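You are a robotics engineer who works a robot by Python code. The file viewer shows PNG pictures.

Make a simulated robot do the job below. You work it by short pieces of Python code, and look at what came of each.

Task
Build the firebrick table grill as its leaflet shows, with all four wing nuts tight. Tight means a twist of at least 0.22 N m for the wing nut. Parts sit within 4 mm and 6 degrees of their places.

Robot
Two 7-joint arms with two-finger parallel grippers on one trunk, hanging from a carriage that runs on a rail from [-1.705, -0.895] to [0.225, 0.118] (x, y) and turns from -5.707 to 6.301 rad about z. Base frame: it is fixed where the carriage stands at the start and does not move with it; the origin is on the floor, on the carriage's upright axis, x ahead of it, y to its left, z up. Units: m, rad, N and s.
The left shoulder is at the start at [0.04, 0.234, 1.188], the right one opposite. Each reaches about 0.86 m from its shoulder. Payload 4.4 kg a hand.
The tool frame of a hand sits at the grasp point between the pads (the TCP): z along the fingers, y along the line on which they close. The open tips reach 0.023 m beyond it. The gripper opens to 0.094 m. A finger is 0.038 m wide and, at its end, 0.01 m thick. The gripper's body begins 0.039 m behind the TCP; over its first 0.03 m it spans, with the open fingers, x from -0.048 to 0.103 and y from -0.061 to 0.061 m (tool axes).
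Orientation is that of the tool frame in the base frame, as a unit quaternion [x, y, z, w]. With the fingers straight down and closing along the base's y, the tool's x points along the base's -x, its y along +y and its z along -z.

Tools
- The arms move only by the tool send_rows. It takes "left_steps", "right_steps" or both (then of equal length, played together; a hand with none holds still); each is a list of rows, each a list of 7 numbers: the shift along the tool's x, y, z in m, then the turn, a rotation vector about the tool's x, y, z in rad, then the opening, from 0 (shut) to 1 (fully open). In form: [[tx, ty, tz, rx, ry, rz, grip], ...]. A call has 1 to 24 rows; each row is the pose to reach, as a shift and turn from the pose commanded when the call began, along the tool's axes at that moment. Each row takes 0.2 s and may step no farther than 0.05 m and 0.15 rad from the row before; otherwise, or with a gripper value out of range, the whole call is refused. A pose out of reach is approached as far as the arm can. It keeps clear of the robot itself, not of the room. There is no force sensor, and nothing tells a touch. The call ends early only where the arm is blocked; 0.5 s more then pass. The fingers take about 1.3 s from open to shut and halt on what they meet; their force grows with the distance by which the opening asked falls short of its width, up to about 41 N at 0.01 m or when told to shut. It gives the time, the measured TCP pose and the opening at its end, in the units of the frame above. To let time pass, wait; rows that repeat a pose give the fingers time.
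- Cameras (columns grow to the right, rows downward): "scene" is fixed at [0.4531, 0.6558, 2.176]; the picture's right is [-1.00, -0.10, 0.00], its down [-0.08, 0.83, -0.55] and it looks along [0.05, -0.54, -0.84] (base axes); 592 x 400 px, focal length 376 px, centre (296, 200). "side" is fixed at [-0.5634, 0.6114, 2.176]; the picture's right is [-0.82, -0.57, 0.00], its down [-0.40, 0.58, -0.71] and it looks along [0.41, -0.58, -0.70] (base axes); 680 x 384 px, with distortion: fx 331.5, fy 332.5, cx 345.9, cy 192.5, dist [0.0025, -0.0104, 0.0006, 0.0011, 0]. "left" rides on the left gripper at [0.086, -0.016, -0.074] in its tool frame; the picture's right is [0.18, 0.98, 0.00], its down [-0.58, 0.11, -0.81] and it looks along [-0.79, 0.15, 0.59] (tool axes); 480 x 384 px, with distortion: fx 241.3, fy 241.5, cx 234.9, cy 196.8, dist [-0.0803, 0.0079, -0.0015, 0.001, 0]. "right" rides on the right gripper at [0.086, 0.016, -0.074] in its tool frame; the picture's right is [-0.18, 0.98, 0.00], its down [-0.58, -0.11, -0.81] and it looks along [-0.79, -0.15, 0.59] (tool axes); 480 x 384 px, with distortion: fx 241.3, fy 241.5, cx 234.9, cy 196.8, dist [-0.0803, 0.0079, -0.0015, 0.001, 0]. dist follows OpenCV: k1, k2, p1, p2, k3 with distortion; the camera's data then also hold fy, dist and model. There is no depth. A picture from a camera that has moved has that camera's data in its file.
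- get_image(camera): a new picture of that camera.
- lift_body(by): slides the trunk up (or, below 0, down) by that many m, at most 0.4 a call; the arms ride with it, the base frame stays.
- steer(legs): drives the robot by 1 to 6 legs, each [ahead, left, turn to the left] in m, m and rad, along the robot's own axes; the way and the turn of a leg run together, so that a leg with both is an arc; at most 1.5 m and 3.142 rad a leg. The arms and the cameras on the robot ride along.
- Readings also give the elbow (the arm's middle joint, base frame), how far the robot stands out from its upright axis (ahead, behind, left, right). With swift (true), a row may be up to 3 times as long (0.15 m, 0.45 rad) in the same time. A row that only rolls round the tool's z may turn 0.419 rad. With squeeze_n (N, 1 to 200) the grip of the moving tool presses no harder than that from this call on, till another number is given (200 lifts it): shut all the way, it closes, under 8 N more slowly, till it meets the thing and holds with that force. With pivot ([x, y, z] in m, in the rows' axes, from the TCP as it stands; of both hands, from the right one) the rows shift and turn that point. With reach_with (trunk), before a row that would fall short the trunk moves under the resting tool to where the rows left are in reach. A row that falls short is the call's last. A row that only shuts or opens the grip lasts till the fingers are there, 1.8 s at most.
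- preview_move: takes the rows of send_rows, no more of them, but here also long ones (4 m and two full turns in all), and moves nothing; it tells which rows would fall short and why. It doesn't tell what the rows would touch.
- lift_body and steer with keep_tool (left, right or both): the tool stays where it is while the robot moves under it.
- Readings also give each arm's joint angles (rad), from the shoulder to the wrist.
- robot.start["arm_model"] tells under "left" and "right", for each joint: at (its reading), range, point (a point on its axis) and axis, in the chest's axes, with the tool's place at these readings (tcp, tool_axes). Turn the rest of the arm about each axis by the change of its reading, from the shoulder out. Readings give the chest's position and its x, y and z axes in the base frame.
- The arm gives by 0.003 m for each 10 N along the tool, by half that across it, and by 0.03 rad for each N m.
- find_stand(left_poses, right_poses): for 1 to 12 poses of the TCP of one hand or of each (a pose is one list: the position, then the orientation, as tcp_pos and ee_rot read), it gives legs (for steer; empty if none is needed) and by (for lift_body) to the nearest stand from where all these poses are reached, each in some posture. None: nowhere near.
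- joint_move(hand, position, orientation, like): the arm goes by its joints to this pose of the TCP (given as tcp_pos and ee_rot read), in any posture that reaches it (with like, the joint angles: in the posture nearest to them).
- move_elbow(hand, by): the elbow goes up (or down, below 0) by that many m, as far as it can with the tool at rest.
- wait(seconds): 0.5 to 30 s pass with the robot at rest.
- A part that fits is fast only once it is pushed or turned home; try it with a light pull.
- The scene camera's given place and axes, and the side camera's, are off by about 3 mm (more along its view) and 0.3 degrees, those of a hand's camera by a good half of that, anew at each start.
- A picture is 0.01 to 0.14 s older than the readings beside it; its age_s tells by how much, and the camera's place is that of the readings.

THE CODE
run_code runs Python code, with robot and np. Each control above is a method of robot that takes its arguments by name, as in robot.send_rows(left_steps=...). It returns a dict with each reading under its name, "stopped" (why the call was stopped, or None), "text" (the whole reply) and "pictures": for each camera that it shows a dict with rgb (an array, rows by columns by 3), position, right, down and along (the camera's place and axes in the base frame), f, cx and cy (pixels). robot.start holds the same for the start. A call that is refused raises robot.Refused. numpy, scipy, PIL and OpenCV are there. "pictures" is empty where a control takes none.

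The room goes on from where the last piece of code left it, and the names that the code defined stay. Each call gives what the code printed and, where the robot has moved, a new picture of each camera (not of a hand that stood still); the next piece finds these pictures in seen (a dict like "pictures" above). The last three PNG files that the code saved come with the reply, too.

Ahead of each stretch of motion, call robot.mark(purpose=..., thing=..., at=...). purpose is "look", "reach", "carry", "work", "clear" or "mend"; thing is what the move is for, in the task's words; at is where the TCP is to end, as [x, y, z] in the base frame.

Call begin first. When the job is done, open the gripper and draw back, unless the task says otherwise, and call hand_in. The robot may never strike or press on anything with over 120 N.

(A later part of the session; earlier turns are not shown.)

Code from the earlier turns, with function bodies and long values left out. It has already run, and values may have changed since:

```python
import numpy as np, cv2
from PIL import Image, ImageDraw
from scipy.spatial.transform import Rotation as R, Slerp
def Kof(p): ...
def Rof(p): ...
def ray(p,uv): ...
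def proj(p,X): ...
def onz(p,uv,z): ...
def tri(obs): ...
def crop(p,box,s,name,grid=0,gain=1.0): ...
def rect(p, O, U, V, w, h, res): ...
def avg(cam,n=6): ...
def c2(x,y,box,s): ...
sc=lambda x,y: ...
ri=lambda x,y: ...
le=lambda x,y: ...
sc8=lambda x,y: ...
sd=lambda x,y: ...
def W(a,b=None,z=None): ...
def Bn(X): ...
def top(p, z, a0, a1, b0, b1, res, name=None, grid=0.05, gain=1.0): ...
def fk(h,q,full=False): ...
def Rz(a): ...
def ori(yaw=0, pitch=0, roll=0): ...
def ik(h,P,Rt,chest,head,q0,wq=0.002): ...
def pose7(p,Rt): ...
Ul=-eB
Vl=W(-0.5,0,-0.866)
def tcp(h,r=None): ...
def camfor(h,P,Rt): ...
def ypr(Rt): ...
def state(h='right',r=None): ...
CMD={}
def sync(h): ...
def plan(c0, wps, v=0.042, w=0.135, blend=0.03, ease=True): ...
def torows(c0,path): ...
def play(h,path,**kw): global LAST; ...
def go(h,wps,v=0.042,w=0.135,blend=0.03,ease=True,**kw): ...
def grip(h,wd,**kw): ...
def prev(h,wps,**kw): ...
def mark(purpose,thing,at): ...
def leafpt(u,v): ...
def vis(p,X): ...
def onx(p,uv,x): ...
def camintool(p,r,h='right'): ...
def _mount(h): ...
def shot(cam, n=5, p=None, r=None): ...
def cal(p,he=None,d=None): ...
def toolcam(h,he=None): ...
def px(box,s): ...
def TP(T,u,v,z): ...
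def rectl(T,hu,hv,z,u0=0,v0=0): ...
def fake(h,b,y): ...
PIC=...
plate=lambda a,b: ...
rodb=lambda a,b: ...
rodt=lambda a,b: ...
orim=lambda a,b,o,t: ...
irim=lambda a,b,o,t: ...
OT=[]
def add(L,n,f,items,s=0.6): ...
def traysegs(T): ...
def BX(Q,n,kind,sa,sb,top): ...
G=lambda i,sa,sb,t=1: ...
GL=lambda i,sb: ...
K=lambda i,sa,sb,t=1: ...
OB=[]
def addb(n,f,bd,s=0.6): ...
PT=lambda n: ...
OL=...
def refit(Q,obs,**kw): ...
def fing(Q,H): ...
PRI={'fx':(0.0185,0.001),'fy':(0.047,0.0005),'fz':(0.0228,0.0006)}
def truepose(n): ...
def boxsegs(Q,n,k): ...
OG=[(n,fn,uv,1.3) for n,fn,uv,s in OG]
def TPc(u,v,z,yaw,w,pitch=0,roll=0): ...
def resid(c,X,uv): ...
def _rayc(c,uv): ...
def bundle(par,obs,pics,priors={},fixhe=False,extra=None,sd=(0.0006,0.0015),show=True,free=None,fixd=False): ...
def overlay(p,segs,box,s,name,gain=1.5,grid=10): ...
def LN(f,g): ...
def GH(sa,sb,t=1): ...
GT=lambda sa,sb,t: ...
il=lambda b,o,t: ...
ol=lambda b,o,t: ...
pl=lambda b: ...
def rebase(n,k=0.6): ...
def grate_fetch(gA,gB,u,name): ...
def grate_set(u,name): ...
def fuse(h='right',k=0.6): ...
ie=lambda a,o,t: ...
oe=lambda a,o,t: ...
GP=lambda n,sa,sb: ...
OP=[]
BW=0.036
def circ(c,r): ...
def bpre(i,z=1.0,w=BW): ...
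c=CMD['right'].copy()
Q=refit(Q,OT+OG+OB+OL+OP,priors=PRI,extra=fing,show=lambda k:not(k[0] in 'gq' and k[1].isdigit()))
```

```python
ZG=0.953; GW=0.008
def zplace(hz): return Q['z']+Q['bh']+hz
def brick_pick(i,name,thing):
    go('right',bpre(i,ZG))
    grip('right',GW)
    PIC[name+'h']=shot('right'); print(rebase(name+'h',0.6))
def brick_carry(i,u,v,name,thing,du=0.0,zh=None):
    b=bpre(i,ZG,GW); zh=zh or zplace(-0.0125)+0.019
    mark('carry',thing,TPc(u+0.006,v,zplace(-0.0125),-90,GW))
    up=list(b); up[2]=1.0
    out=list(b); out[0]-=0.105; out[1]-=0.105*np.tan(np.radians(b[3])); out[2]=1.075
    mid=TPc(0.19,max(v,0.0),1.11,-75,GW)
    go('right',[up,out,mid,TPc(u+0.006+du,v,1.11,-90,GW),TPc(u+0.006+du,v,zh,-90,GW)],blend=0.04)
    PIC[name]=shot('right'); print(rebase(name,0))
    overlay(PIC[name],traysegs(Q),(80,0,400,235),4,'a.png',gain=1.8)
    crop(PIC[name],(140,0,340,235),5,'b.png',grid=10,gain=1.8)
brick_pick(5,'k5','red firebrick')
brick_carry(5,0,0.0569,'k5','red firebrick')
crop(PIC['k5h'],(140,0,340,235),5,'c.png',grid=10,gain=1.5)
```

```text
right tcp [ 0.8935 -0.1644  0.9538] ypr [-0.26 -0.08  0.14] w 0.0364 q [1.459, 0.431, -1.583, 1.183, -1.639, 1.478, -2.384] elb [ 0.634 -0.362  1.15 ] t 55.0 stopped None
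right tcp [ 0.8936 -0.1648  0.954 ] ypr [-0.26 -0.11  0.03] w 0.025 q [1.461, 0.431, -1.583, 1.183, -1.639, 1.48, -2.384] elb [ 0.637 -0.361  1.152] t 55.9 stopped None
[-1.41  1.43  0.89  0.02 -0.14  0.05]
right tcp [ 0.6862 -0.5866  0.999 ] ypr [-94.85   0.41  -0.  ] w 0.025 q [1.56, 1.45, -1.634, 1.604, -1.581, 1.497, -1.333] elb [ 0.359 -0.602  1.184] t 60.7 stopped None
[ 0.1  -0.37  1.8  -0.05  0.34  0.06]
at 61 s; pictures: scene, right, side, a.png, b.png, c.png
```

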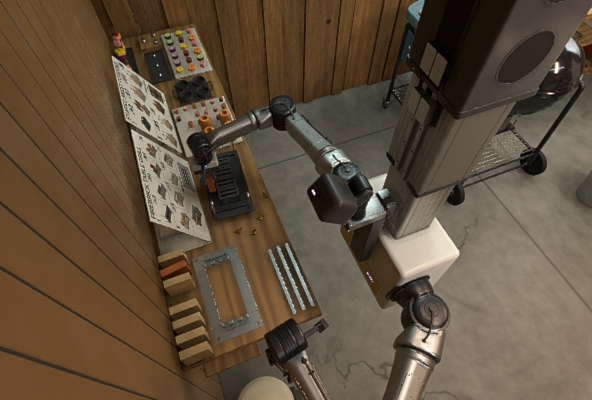

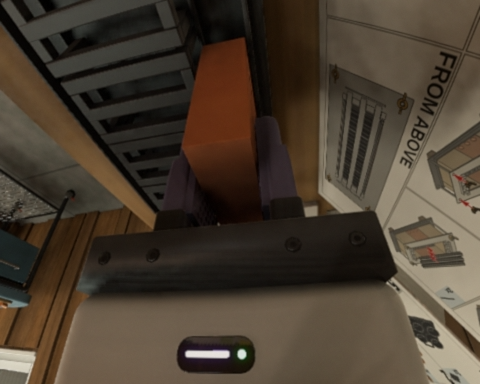

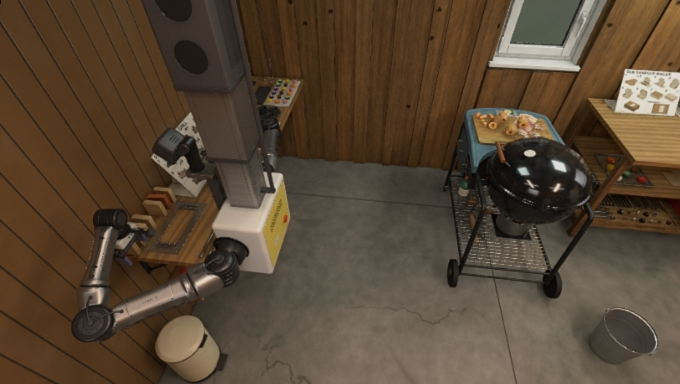

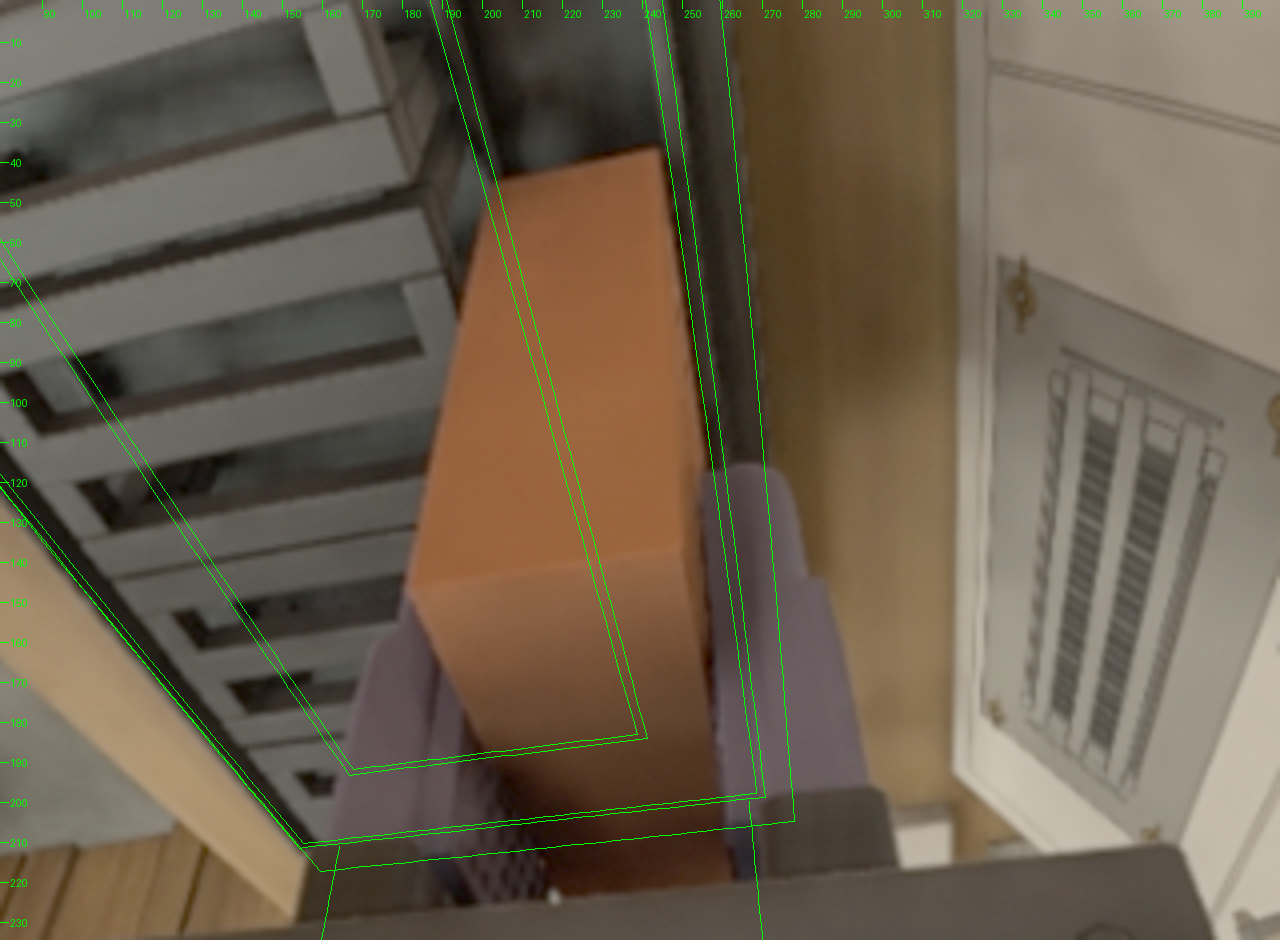

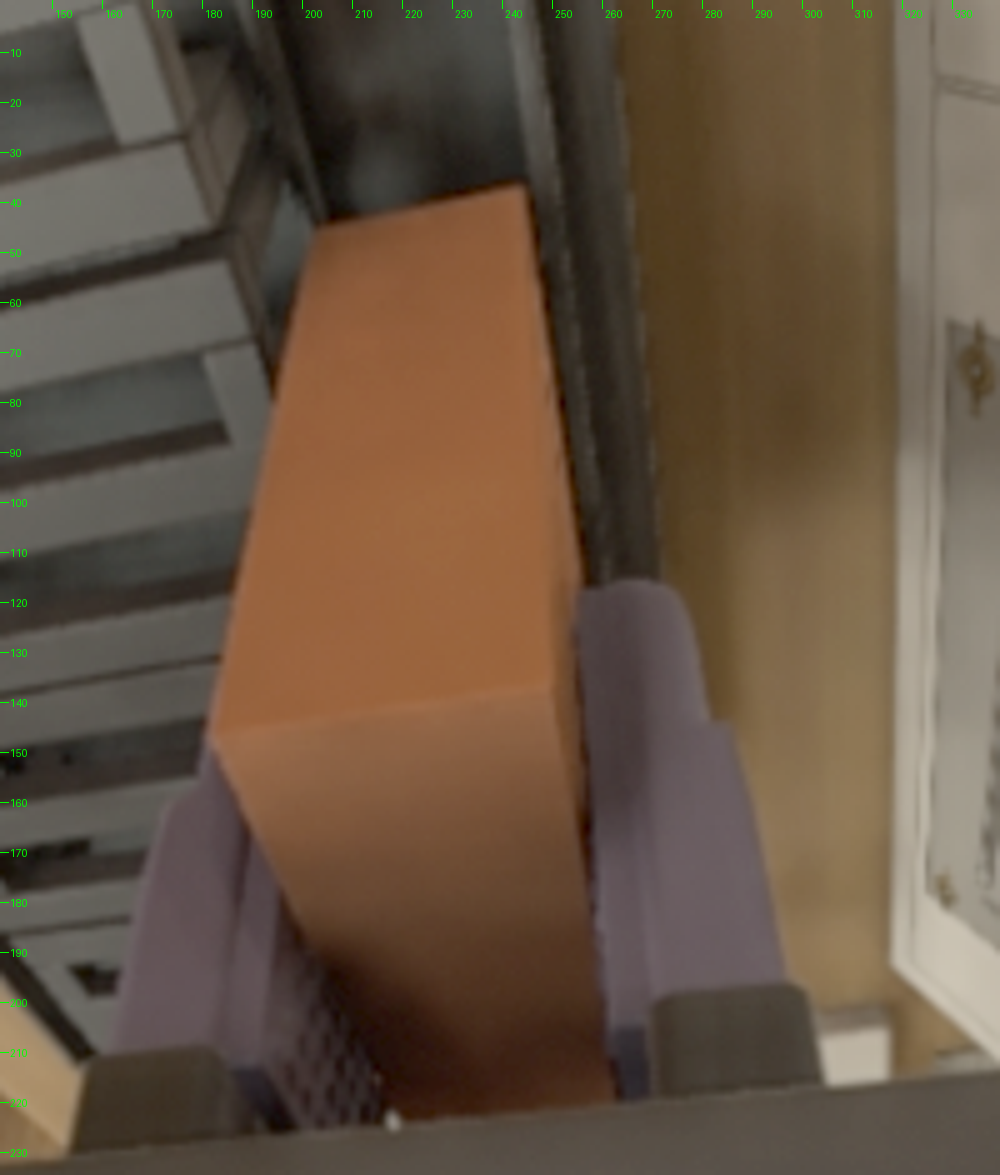

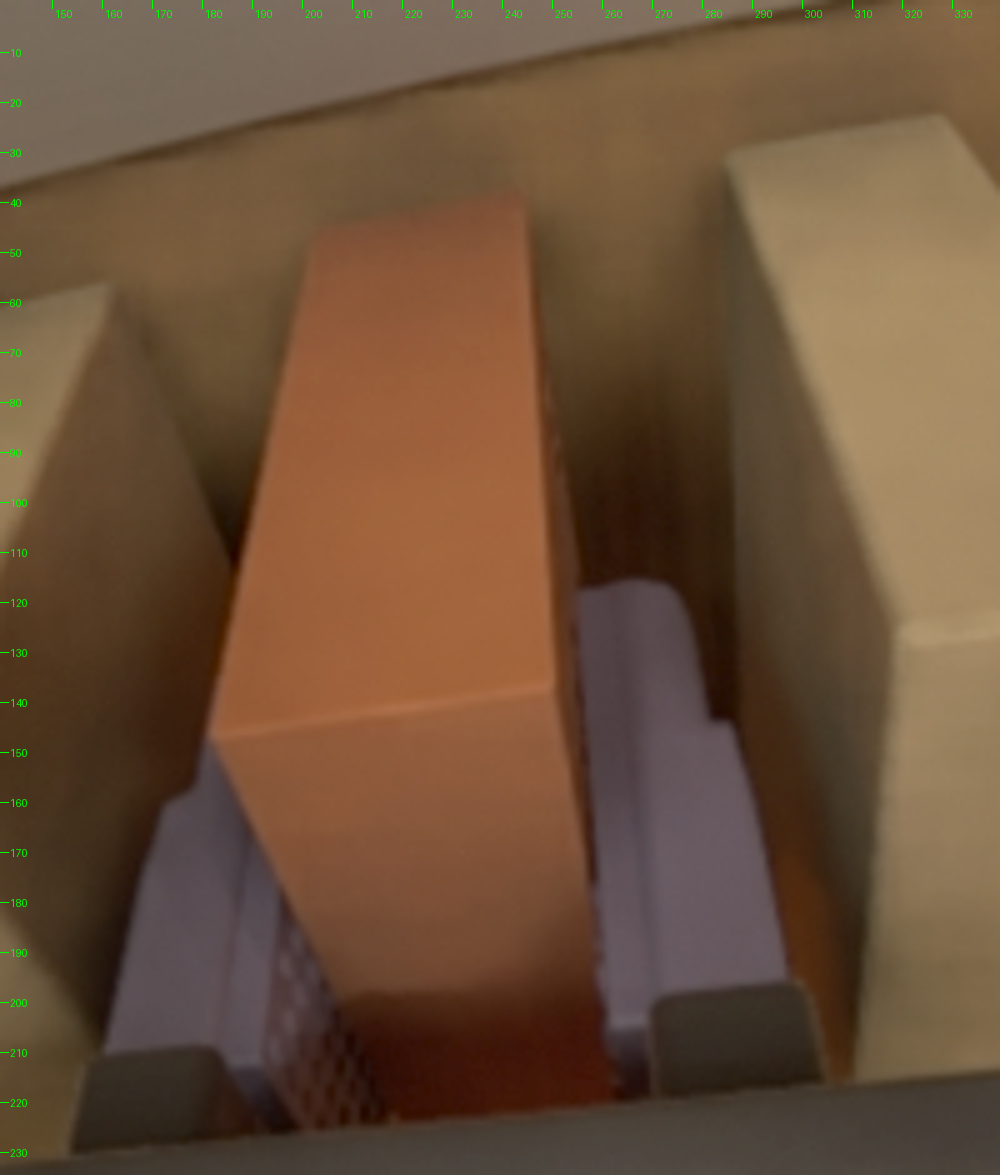

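```python
lib7=r'''
def KT(sx,sy,top):
    def f(Q):
        Rk=R.from_rotvec([Q['kr'],Q['kp'],Q['kw']]).as_matrix()
        return Bn(np.array([0,Q['ky'],0])+Rk@np.array([Q['kx']+sx*Q['ba'],sy*Q['bb'],Q['kz']+(1-top)*Q['bh']]))
    return f
def heldbrick(pts,f):
    O=[]; add(O,'toolright',f,[(KT(*k),xy) for k,xy in zip([(1,-1,0),(1,1,0),(1,-1,1),(1,1,1)],pts) if xy],0.6)
    q=dict(Q,kx=-0.006,ky=0,kz=-0.012,kr=0,kp=0,kw=0)
    q,_,_=bundle(q,O,PIC,fixhe=True,free=['kx','ky','kz','kr','kp','kw'],priors={'ky':(0,0.0004),'kr':(0,0.004),'kw':(0,0.002),'kp':(0,0.015),'kz':(-0.012,0.001),'kx':(-0.006,0.002)})
    return q
def TL(X):
    d=np.array(X,float)-[Q['A'],Q['B'],0]; a=Q['yaw']
    return np.array([-d[0]*np.sin(a)+d[1]*np.cos(a),d[0]*np.cos(a)+d[1]*np.sin(a),d[2]-Q['z']])
def locate(name,O):
    _,D,_=bundle(Q,O,PIC,fixhe=True,free=[],sd=(0.0007,0.0015)); PIC[name]['d']=D[name]; print('d',np.round(D[name]*1000,2))
def heldreport(name,q):
    c=cal(PIC[name]); Wt=lambda fn:TL(Bn(c['Pc']+c['Rc']@W(fn(q))))
    for lab,k in [('bottom near',(1,0,0)),('bottom far',(-1,0,0)),('top near',(1,0,1)),('top far',(-1,0,1))]: print(lab,np.round(Wt(KT(*k))*1000,1))
    return Wt(KT(0,0,0))
def brick_target(name,q,u,v,yaw=-90,dz=0):
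    # command that puts the held brick upright with its bottom centre at (u,v) on the floor
    Rk=R.from_rotvec([q['kr'],q['kp'],q['kw']]).as_matrix()
    Rt=ori(yaw+np.degrees(Q['yaw']))@Rk.T
    P=W(TP(Q,u,v,Q['z']+dz))-Rt@W(KT(0,0,0)(q))
    y=ypr(Rt); y[0]+=360*np.round((CMD['right'][3]-y[0])/360)
    return np.r_[Bn(P),y,CMD['right'][6]]
'''
open('lib7.py','w').write(lib7); exec(lib7)
f=px((140,0),5)
qk=heldbrick([(316,227),(525,182),(210,738),(555,686)],f)
heldbrick([(314,236),(526,192),(210,738),(555,686)],f)
O=[]; add(O,'k5',f,[(ol(1,0,1),(510,20)),(ol(1,0,1),(528,160)),(ol(1,1,1),(536,20)),(ol(1,1,1),(558,200)),(ol(1,1,1),(608,560)),(pl(1),(615,20)),(pl(1),(655,480)),(il(1,1,1),(277,40)),(il(1,1,1),(328,210))],0.7)
add(O,'k5',px((80,0),4),[(pl(-1),(20,520)),(pl(-1),(280,828))],0.8)
OT+=O
Q=refit(Q,OT+OG+OB+OL+OP,priors=PRI,extra=fing,show=lambda k:not(k[0] in 'bgq' and k[1].isdigit()))
heldreport('k5',qk); print(rebase('k5',0)); print(brick_target('k5',qk,0,0.0569),CMD['right'])
```

```text
kx -0.0070(0.4), ky 0.0001(0.2), kz -0.0118(0.6), kr -0.0022(2.6), kp 0.0050(4.0), kw 0.0000(1.9)
rms px 0.16 worst [('toolright', 0, array([-0.3, -0. ])), ('toolright', 3, array([ 0.2, -0. ])), ('toolright', 1, array([-0. ,  0.2])), ('toolright', 2, array([-0.1, -0. ]))]
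kx -0.0072(0.4), ky 0.0000(0.2), kz -0.0120(0.6), kr -0.0005(2.6), kp -0.0050(4.0), kw 0.0001(1.9)
rms px 0.15 worst [('toolright', 1, array([-0.3,  0. ])), ('toolright', 0, array([ 0.2, -0.1])), ('toolright', 3, array([ 0.1, -0. ])), ('toolright', 2, array([-0.1,  0.1]))]
A 0.6288(0.4), B -0.5874(0.7), yaw -0.0834(1.9), z 0.9047(1.0), pu 0.1644(0.6), pv 0.0814(0.4), ru 0.1506(0.6), rv 0.0677(0.4), rh 0.1051(0.7), ou 0.1336(0.5), ov 0.0704(0.3), oh 0.0097(0.5), iu 0.1035(0.4), iv 0.0411(0.2), ih 0.0064(0.4), t 0.0024(0.1), zt 0.8788(0.9), ga 0.0389(0.2), gb 0.0243(0.2), gh 0.0378(0.3), ba 0.0436(0.2), bb 0.0123(0.1), bh 0.0866(0.4), LA 0.9071(1.5), LB -0.3545(1.1), Lz 1.1425(1.4), fx 0.0180(0.3), fy 0.0473(0.3), fz 0.0228(0.6), ft -0.0275(0.7), hx -0.0000(0.6), hz 0.0069(0.8)
rms px 0.48 worst [('l1', 206, array([0.6, 2.1])), ('l0', 94, array([-0.1,  1.9])), ('r0', 188, array([0.6, 1.7])), ('r0', 110, array([0.3, 1.6]))]
left [-1.  -0.1  1.3 -0.9  0.  -0.9]
right [ 3.7  1.1 -1.5 -0.2 -3.9  2. ]
scene [-1.2  0.7  0.9 -0.9  2.3  3.1]
bottom near [42.3 56.9 19.8]
bottom far [-44.8  56.8  19.9]
top near [ 42.3  56.6 106.3]
top far [-44.8  56.5 106.4]
[-0.32 -0.33  1.33 -0.04  0.33  0.07]
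[  0.686   -0.5852   0.9794 -94.7774   0.2881  -0.1281   0.008 ] [  0.6859  -0.586    0.9979 -94.7839   0.       0.       0.008 ]
at 61 s; pictures: none, as the robot has not moved
```

```python
def brick_set(name,q,u,v,thing,yaw=-90,lateral=False):
    rebase(name,0.9)
    t=brick_target(name,q,u,v,yaw,dz=-0.0004)
    a=t.copy(); a[2]=CMD['right'][2]-0.003
    go('right',[a,t],v=0.012,blend=0.002)
    PIC[name+'d']=shot('right'); d=rebase(name+'d',0); print('down',d)
    if d[2]>2.8:
        crop(PIC[name+'d'],(140,0,340,235),5,'c.png',grid=10,gain=1.8); raise RuntimeError('held up')
    c=CMD['right'].copy(); c[2]+=0.06
    mark('clear',thing,c)
    grip('right',BW)
    PIC[name+'o']=shot('right'); print('open',rebase(name+'o',0.6))
    overlay(PIC[name+'o'],traysegs(Q),(80,0,400,235),4,'c.png',gain=1.8)
def to_brick(i,thing,name):
    c=CMD['right'].copy(); c[2]=1.055; c[4:6]=0; c[6]=BW
    b=bpre(i,1.055); b[0]-=0.04; b[1]-=0.015 if i<7 else -0.01; b[3]-=8
    mark('reach',thing,bpre(i,ZG))
    v=TL(c[:3])[1]
    go('right',[c,TPc(0.19,max(v,0.0),1.065,-70,BW),b,bpre(i,1.03),bpre(i,1.002)],blend=0.035)
    PIC[name]=shot('right'); print(rebase(name,0))
    overlay(PIC[name],sum([boxsegs(Q,'b%d'%j,'b') for j in (i-1,i,i+1) if j in LEFT],[]),(60,0,400,235),4,'a.png',gain=1.3)
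LEFT={1,2,3,4,6,7,8}
brick_set('k5',qk,0,0.0569,'red firebrick')
to_brick(7,'red firebrick','b7')
```

```text
right tcp [ 0.6862 -0.5859  0.9801] ypr [-94.85   0.19   0.13] w 0.025 q [1.524, 1.445, -1.644, 1.595, -1.581, 1.45, -1.335] elb [ 0.362 -0.603  1.184] t 61.7 stopped None
down [ 0.18 -0.31  1.19 -0.07 -0.11  0.18]
right tcp [ 0.6866 -0.5849  0.9791] ypr [-94.85   0.1    0.06] w 0.036 q [1.522, 1.443, -1.646, 1.595, -1.581, 1.447, -1.337] elb [ 0.362 -0.603  1.184] t 62.4 stopped None
open [ 0.73  0.18 -0.01 -0.01 -0.18  0.14]
right tcp [ 0.8986 -0.2604  1.0017] ypr [ 6.49 -0.14 -0.08] w 0.036 q [1.532, 0.592, -1.574, 1.196, -1.592, 1.536, -2.653] elb [ 0.613 -0.419  1.177] t 66.4 stopped None
[ 1.57  1.15  0.45  0.02 -0.07 -0.04]
at 66 s; pictures: scene, right, side, c.png, a.png
```

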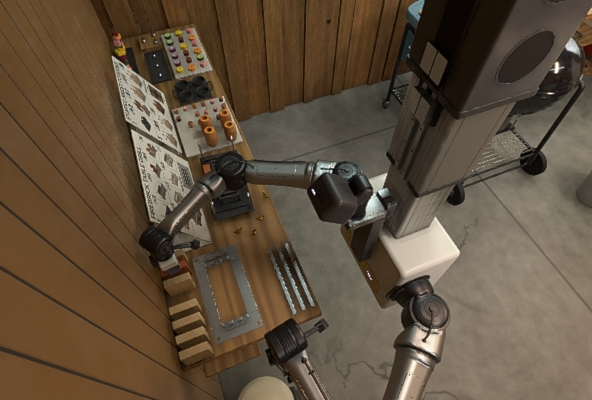

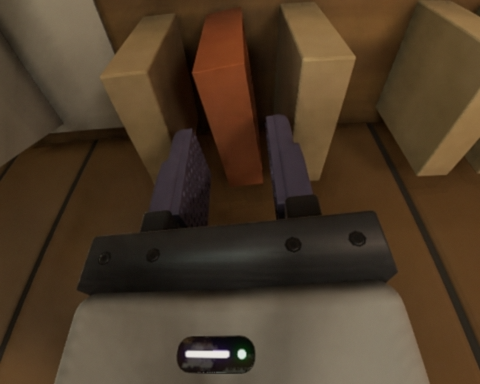

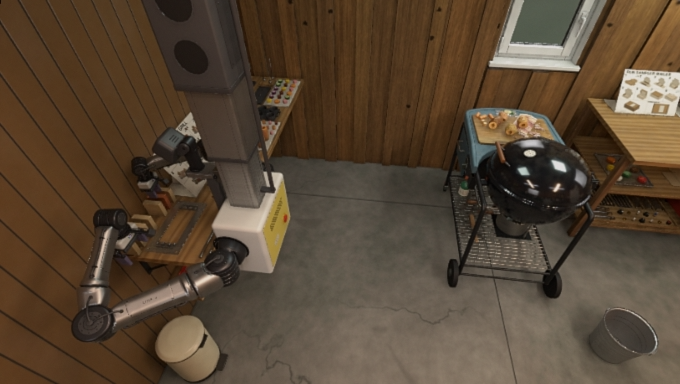

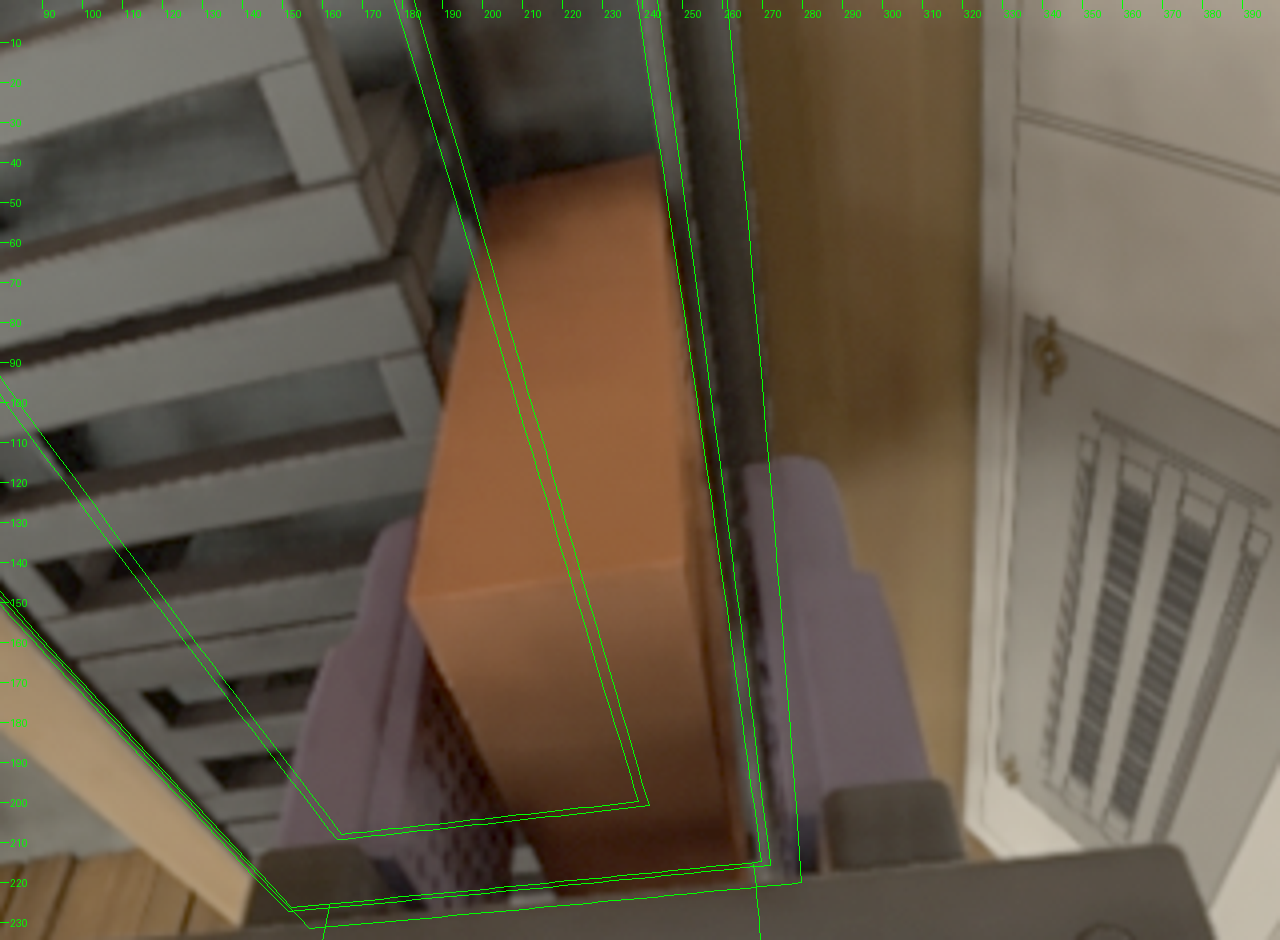

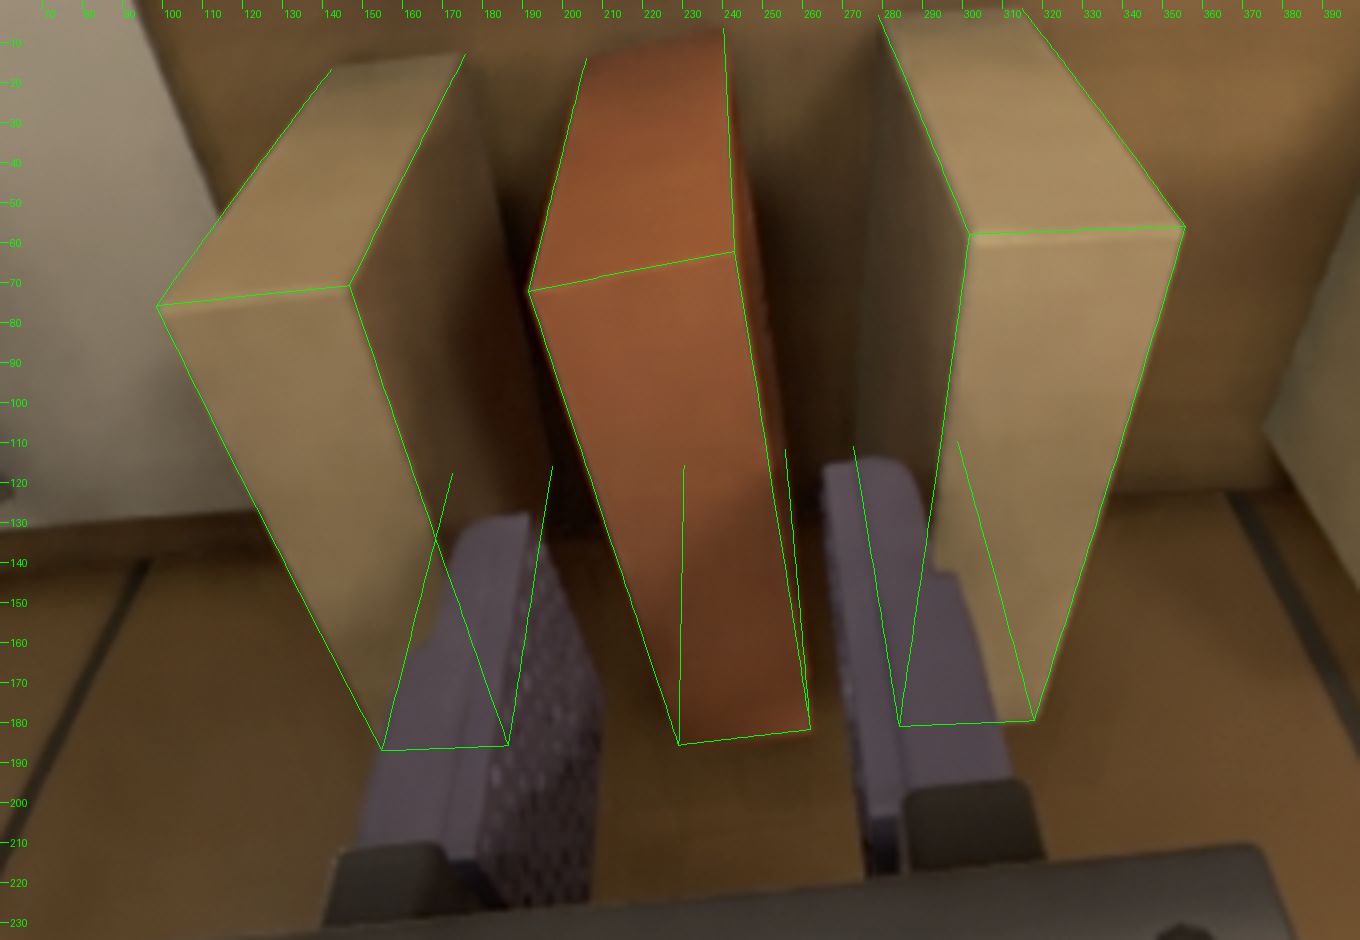

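```python
rebase('b7',0.9)
def brick_pick(i,name,w=BW):
    a=bpre(i,0.993,w)
    go('right',[a,bpre(i,ZG,w)],v=0.025,blend=0.005)
    grip('right',GW)
    PIC[name+'h']=shot('right'); print(rebase(name+'h',0.6)); LEFT.discard(i)
brick_pick(7,'k7',0.032)
brick_carry(7,0,-0.0569,'k7','red firebrick')
```

```text
right tcp [ 0.8965 -0.2601  0.9525] ypr [ 6.49 -0.18 -0.19] w 0.0323 q [1.459, 0.586, -1.592, 1.183, -1.627, 1.461, -2.656] elb [ 0.611 -0.416  1.151] t 67.6 stopped None
right tcp [ 0.8964 -0.2601  0.9526] ypr [ 6.6 -0.   0. ] w 0.0249 q [1.459, 0.586, -1.592, 1.183, -1.627, 1.461, -2.656] elb [ 0.611 -0.416  1.151] t 68.4 stopped None
[ 0.69  1.61 -0.65  0.08  0.01  0.01]
right tcp [ 0.5723 -0.5764  0.9968] ypr [-94.95  -0.25  -0.03] w 0.0249 q [1.648, 1.754, -1.712, 1.944, -1.607, 1.513, -1.295] elb [ 0.247 -0.61   1.179] t 73.4 stopped None
[-0.46 -0.2  -0.67 -0.06 -0.17 -0.05]
at 73 s; pictures: scene, right, side, a.png, b.png
```

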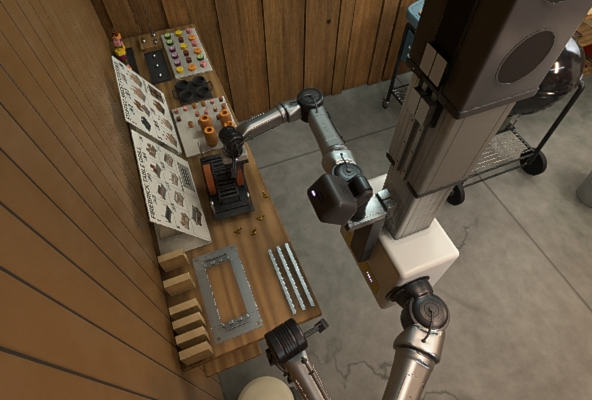

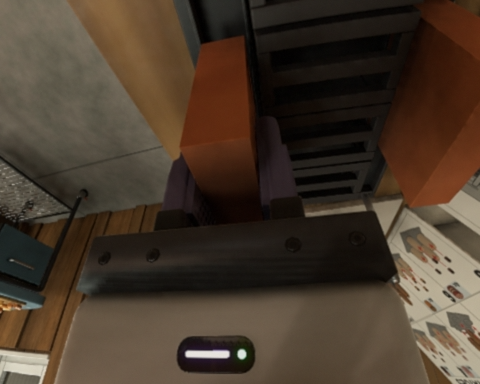

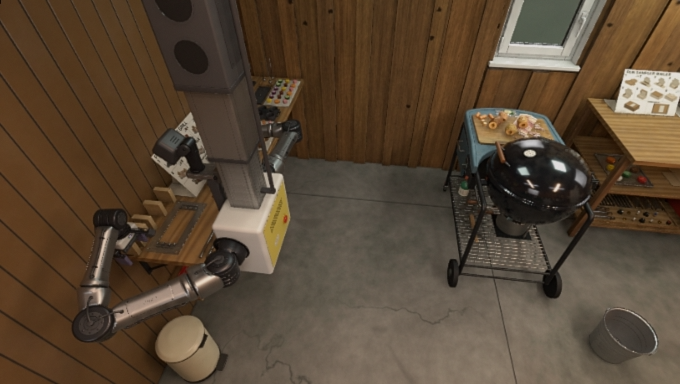

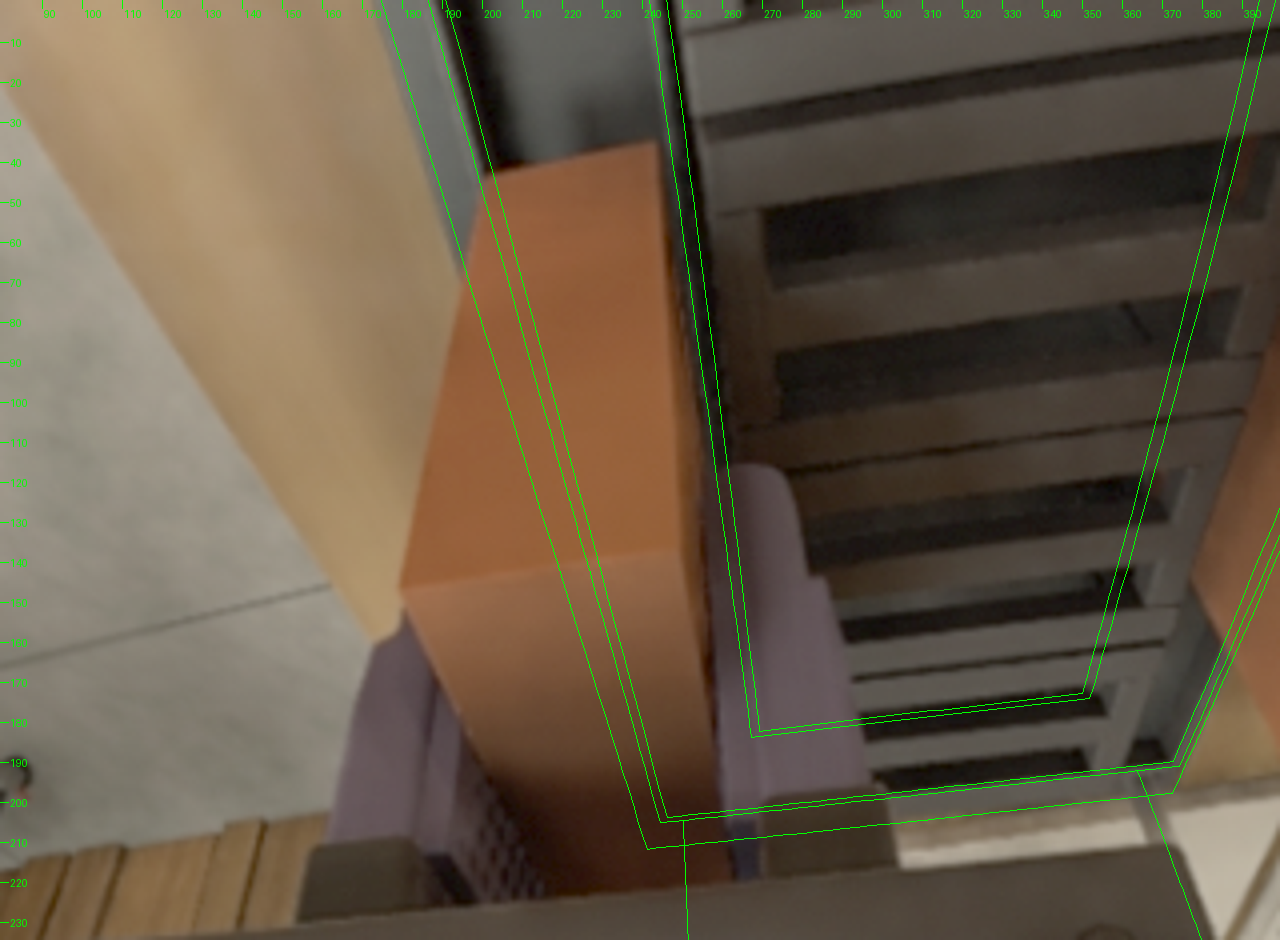

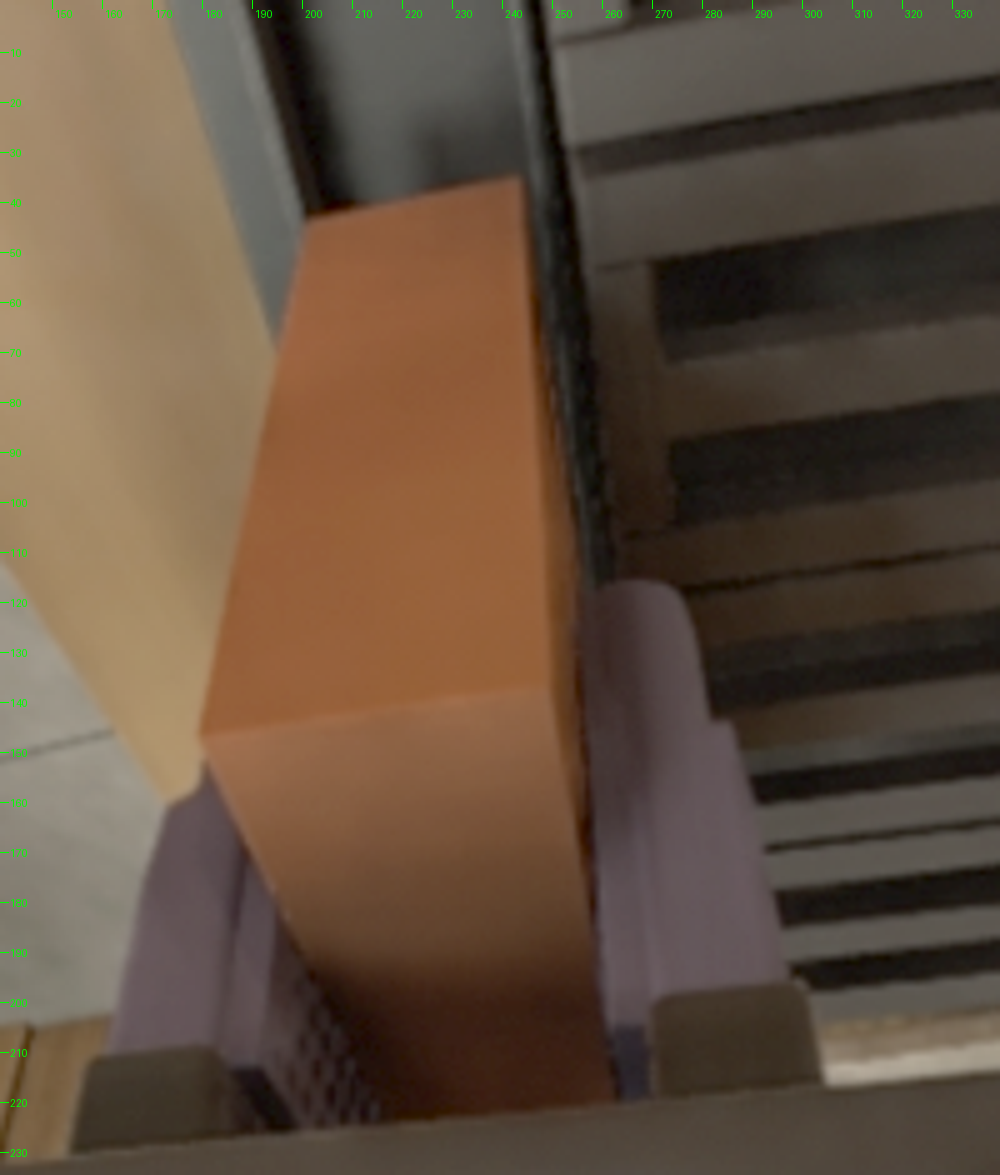

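```python
f=px((140,0),5)
qk=heldbrick([(304,218),(521,175),(199,737),(551,687)],f)
O=[]; add(O,'k7',f,[(pl(-1),(175,20)),(pl(-1),(272,340)),(ol(-1,0,1),(255,20)),(ol(-1,0,1),(304,200)),(il(-1,1,1),(512,20)),(il(-1,1,1),(528,150)),(il(-1,0,1),(532,20)),(il(-1,0,1),(548,150))],0.7)
locate('k7',O); OT+=O
heldreport('k7',qk)
brick_set('k7',qk,0,-0.0569,'red firebrick')
to_brick(6,'yellow firebrick','b6')
crop(PIC['k7o'],(340,0,480,235),5,'b.png',grid=10,gain=1.8)
```

```text
kx -0.0060(0.4), ky -0.0002(0.2), kz -0.0126(0.6), kr -0.0002(2.6), kp 0.0102(4.1), kw 0.0002(2.0)
rms px 0.29 worst [('toolright', 0, array([0.5, 0.2])), ('toolright', 3, array([ 0. , -0.4])), ('toolright', 1, array([-0.3, -0.2])), ('toolright', 2, array([0. , 0.3]))]

rms px 0.32 worst [('k7', 1, array([1., 0.])), ('k7', 4, array([-0.7,  0. ])), ('k7', 6, array([-0.3,  0. ])), ('k7', 3, array([0.3, 0. ]))]
d [ 0.61  0.24 -0.54  0.06 -0.33  0.04]
bottom near [ 44.2 -56.8  18.3]
bottom far [-42.9 -57.   17.2]
top near [ 43.1 -56.8 104.9]
top far [-44.  -56.9 103.8]
right tcp [ 0.5712 -0.578   0.9777] ypr [-94.95   0.41  -0.  ] w 0.0249 q [1.616, 1.749, -1.738, 1.943, -1.628, 1.463, -1.29] elb [ 0.249 -0.608  1.177] t 74.5 stopped None
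down [-1.79 -0.17 -0.65 -0.14 -0.2  -0.02]
right tcp [ 0.5713 -0.5779  0.9777] ypr [-94.95   0.41  -0.  ] w 0.0358 q [1.616, 1.751, -1.738, 1.944, -1.628, 1.463, -1.29] elb [ 0.248 -0.61   1.179] t 75.2 stopped None
open [-1.78 -0.05 -0.66 -0.15 -0.2   0.01]
right tcp [ 0.8933 -0.2137  0.9997] ypr [-0.51 -0.39 -0.14] w 0.0358 q [1.562, 0.524, -1.63, 1.216, -1.555, 1.515, -2.443] elb [ 0.623 -0.394  1.182] t 79.3 stopped None
[-0.92  0.97 -2.01 -0.09 -0.31 -0.14]
at 79 s; pictures: scene, right, side, c.png, a.png, b.png
```

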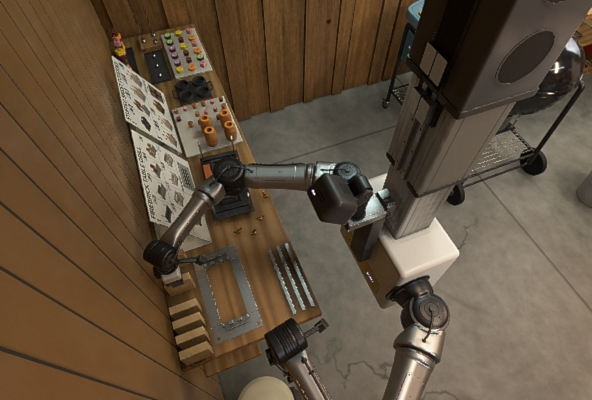

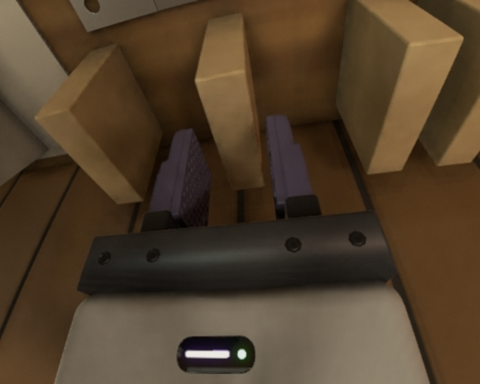

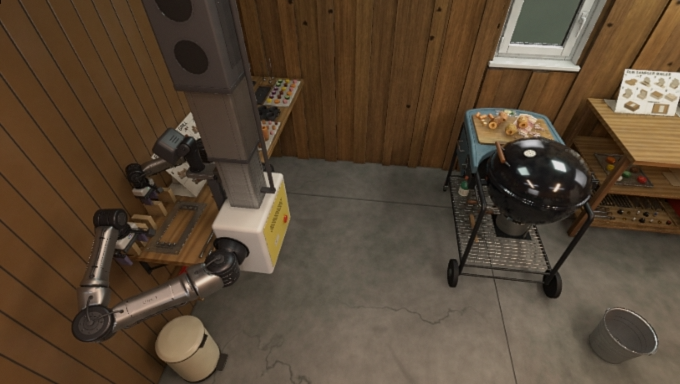

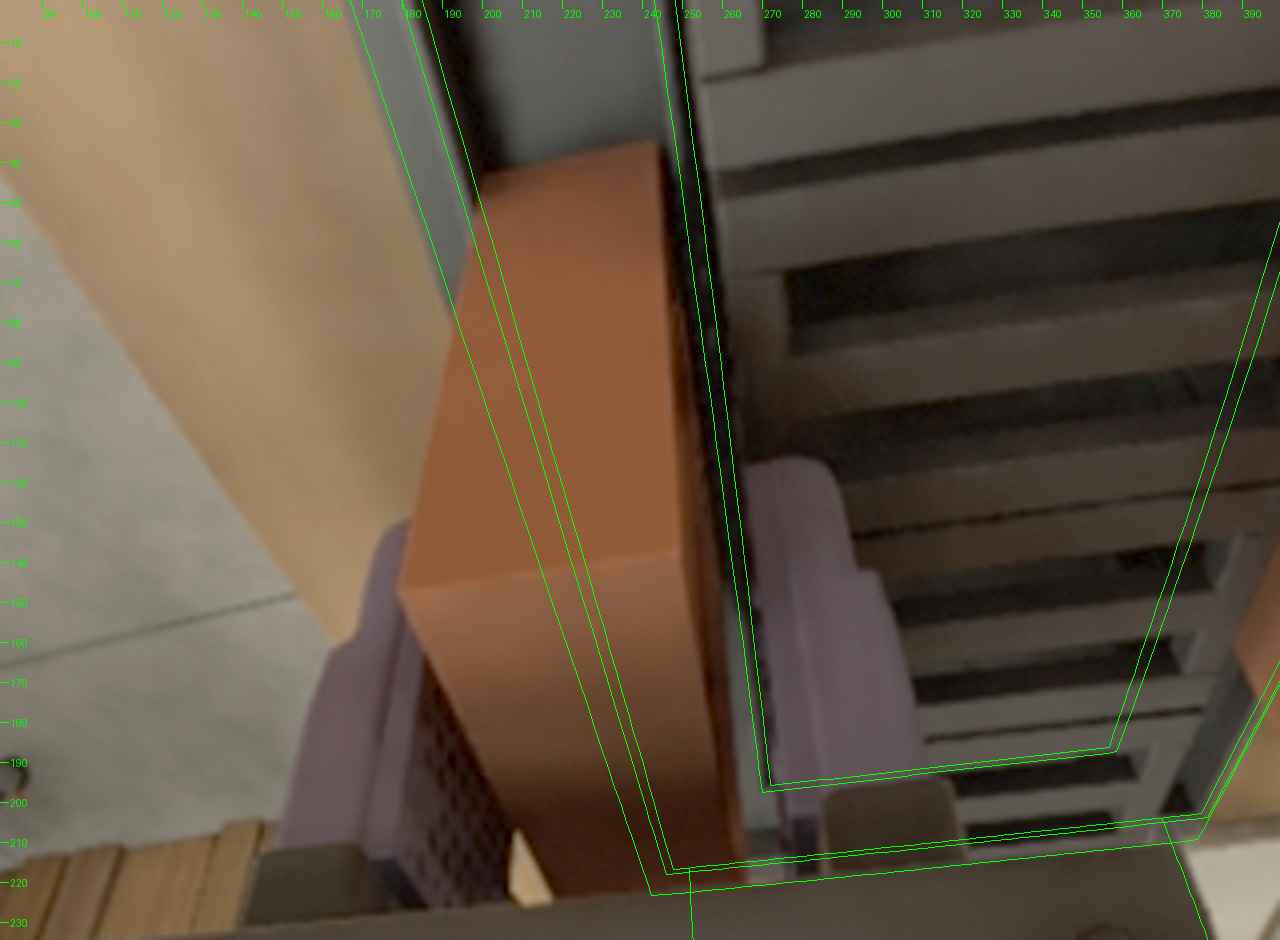

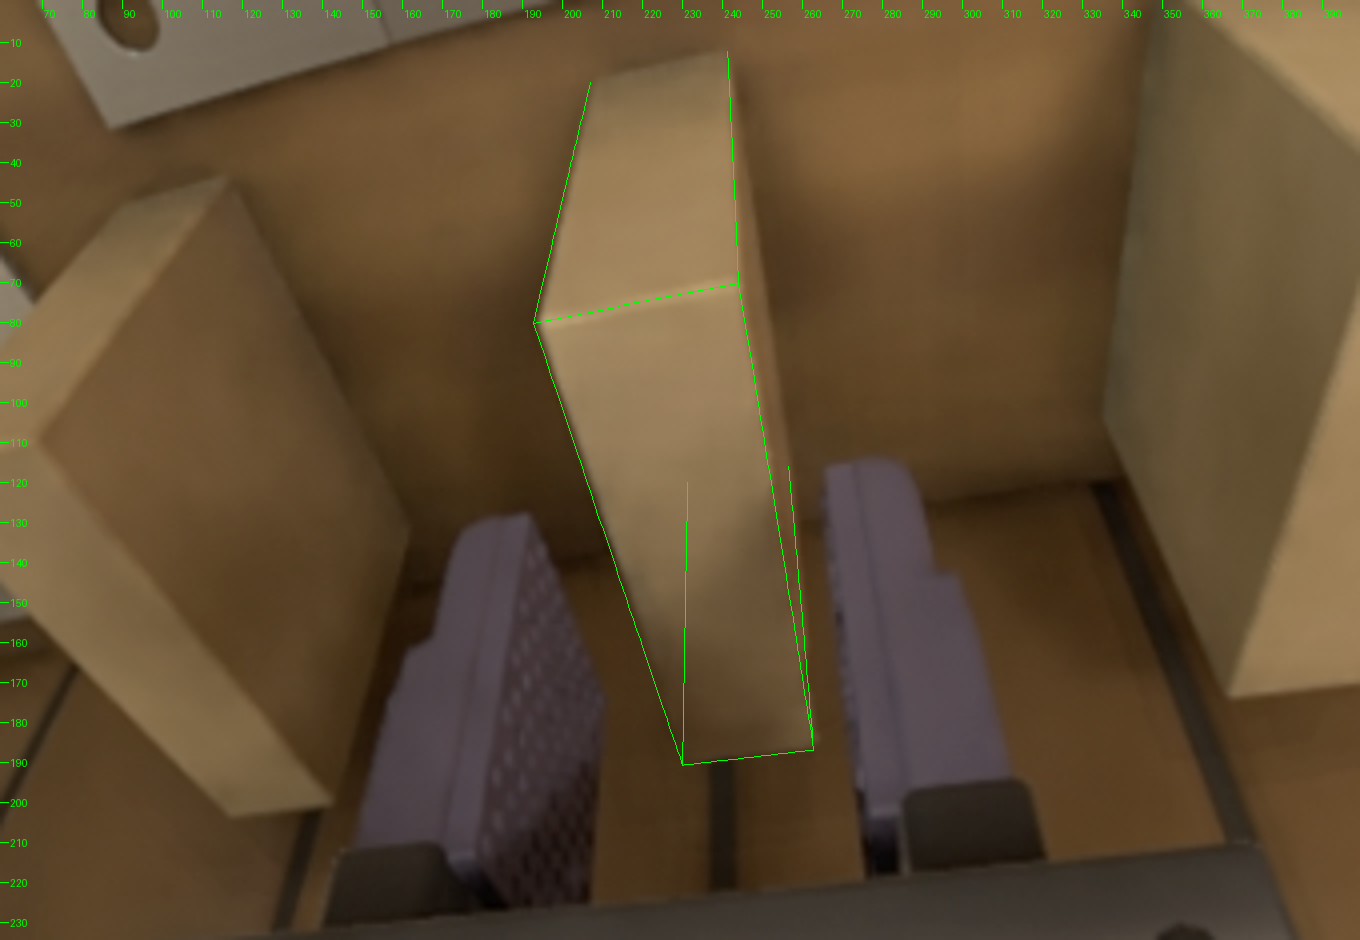

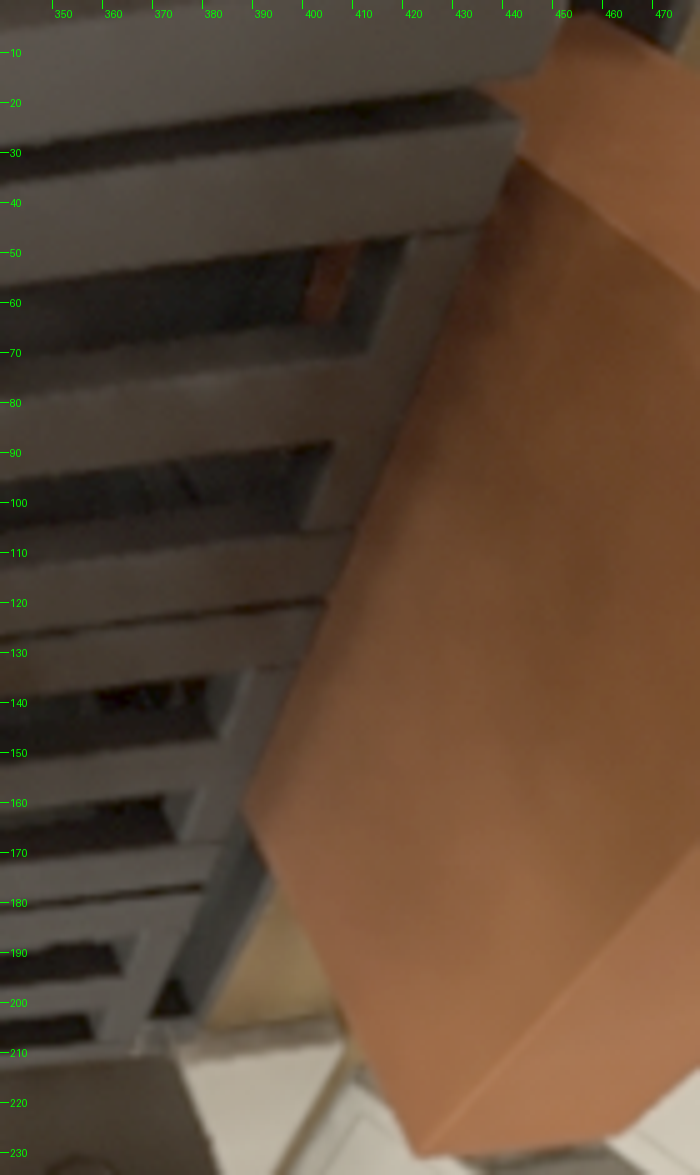

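```python
rebase('b6',0.9)
UP=0.0885; VB=0.0572
def placedsegs(u,v,end=False,col=(0,255,255)):
    hu,hv=(Q['bb'],Q['ba']) if end else (Q['ba'],Q['bb'])
    t=rectl(Q,hu,hv,Q['z']+Q['bh'],u,v); b=rectl(Q,hu,hv,Q['z'],u,v)
    return [(t,col)]+[([t[i],b[i]],col) for i in range(4)]
brick_pick(6,'k6')
brick_carry(6,-UP,VB,'k6','yellow firebrick',du=-0.006)
overlay(PIC['k6'],traysegs(Q)+placedsegs(0,0.0569)+placedsegs(0,-0.0569),(0,0,340,235),4,'a.png',gain=1.8)
```

```text
right tcp [ 0.8939 -0.2139  0.953 ] ypr [-0.4   0.28 -0.3 ] w 0.0358 q [1.494, 0.518, -1.649, 1.203, -1.599, 1.44, -2.447] elb [ 0.625 -0.393  1.157] t 80.2 stopped None
right tcp [ 0.8938 -0.2137  0.9532] ypr [-0.51  0.47  0.  ] w 0.0249 q [1.494, 0.522, -1.646, 1.206, -1.597, 1.433, -2.447] elb [ 0.622 -0.393  1.158] t 81.2 stopped None
[-0.78  0.95  0.74 -0.12  0.47  0.09]
right tcp [ 0.6811 -0.6838  0.9984] ypr [-94.28   0.1    0.06] w 0.0249 q [1.555, 1.435, -1.637, 1.279, -1.552, 1.492, -1.653] elb [ 0.366 -0.604  1.186] t 86.4 stopped None
[ 3.36 -2.64  0.82  0.46  0.15 -0.06]
at 86 s; pictures: scene, right, side, b.png, a.png
```

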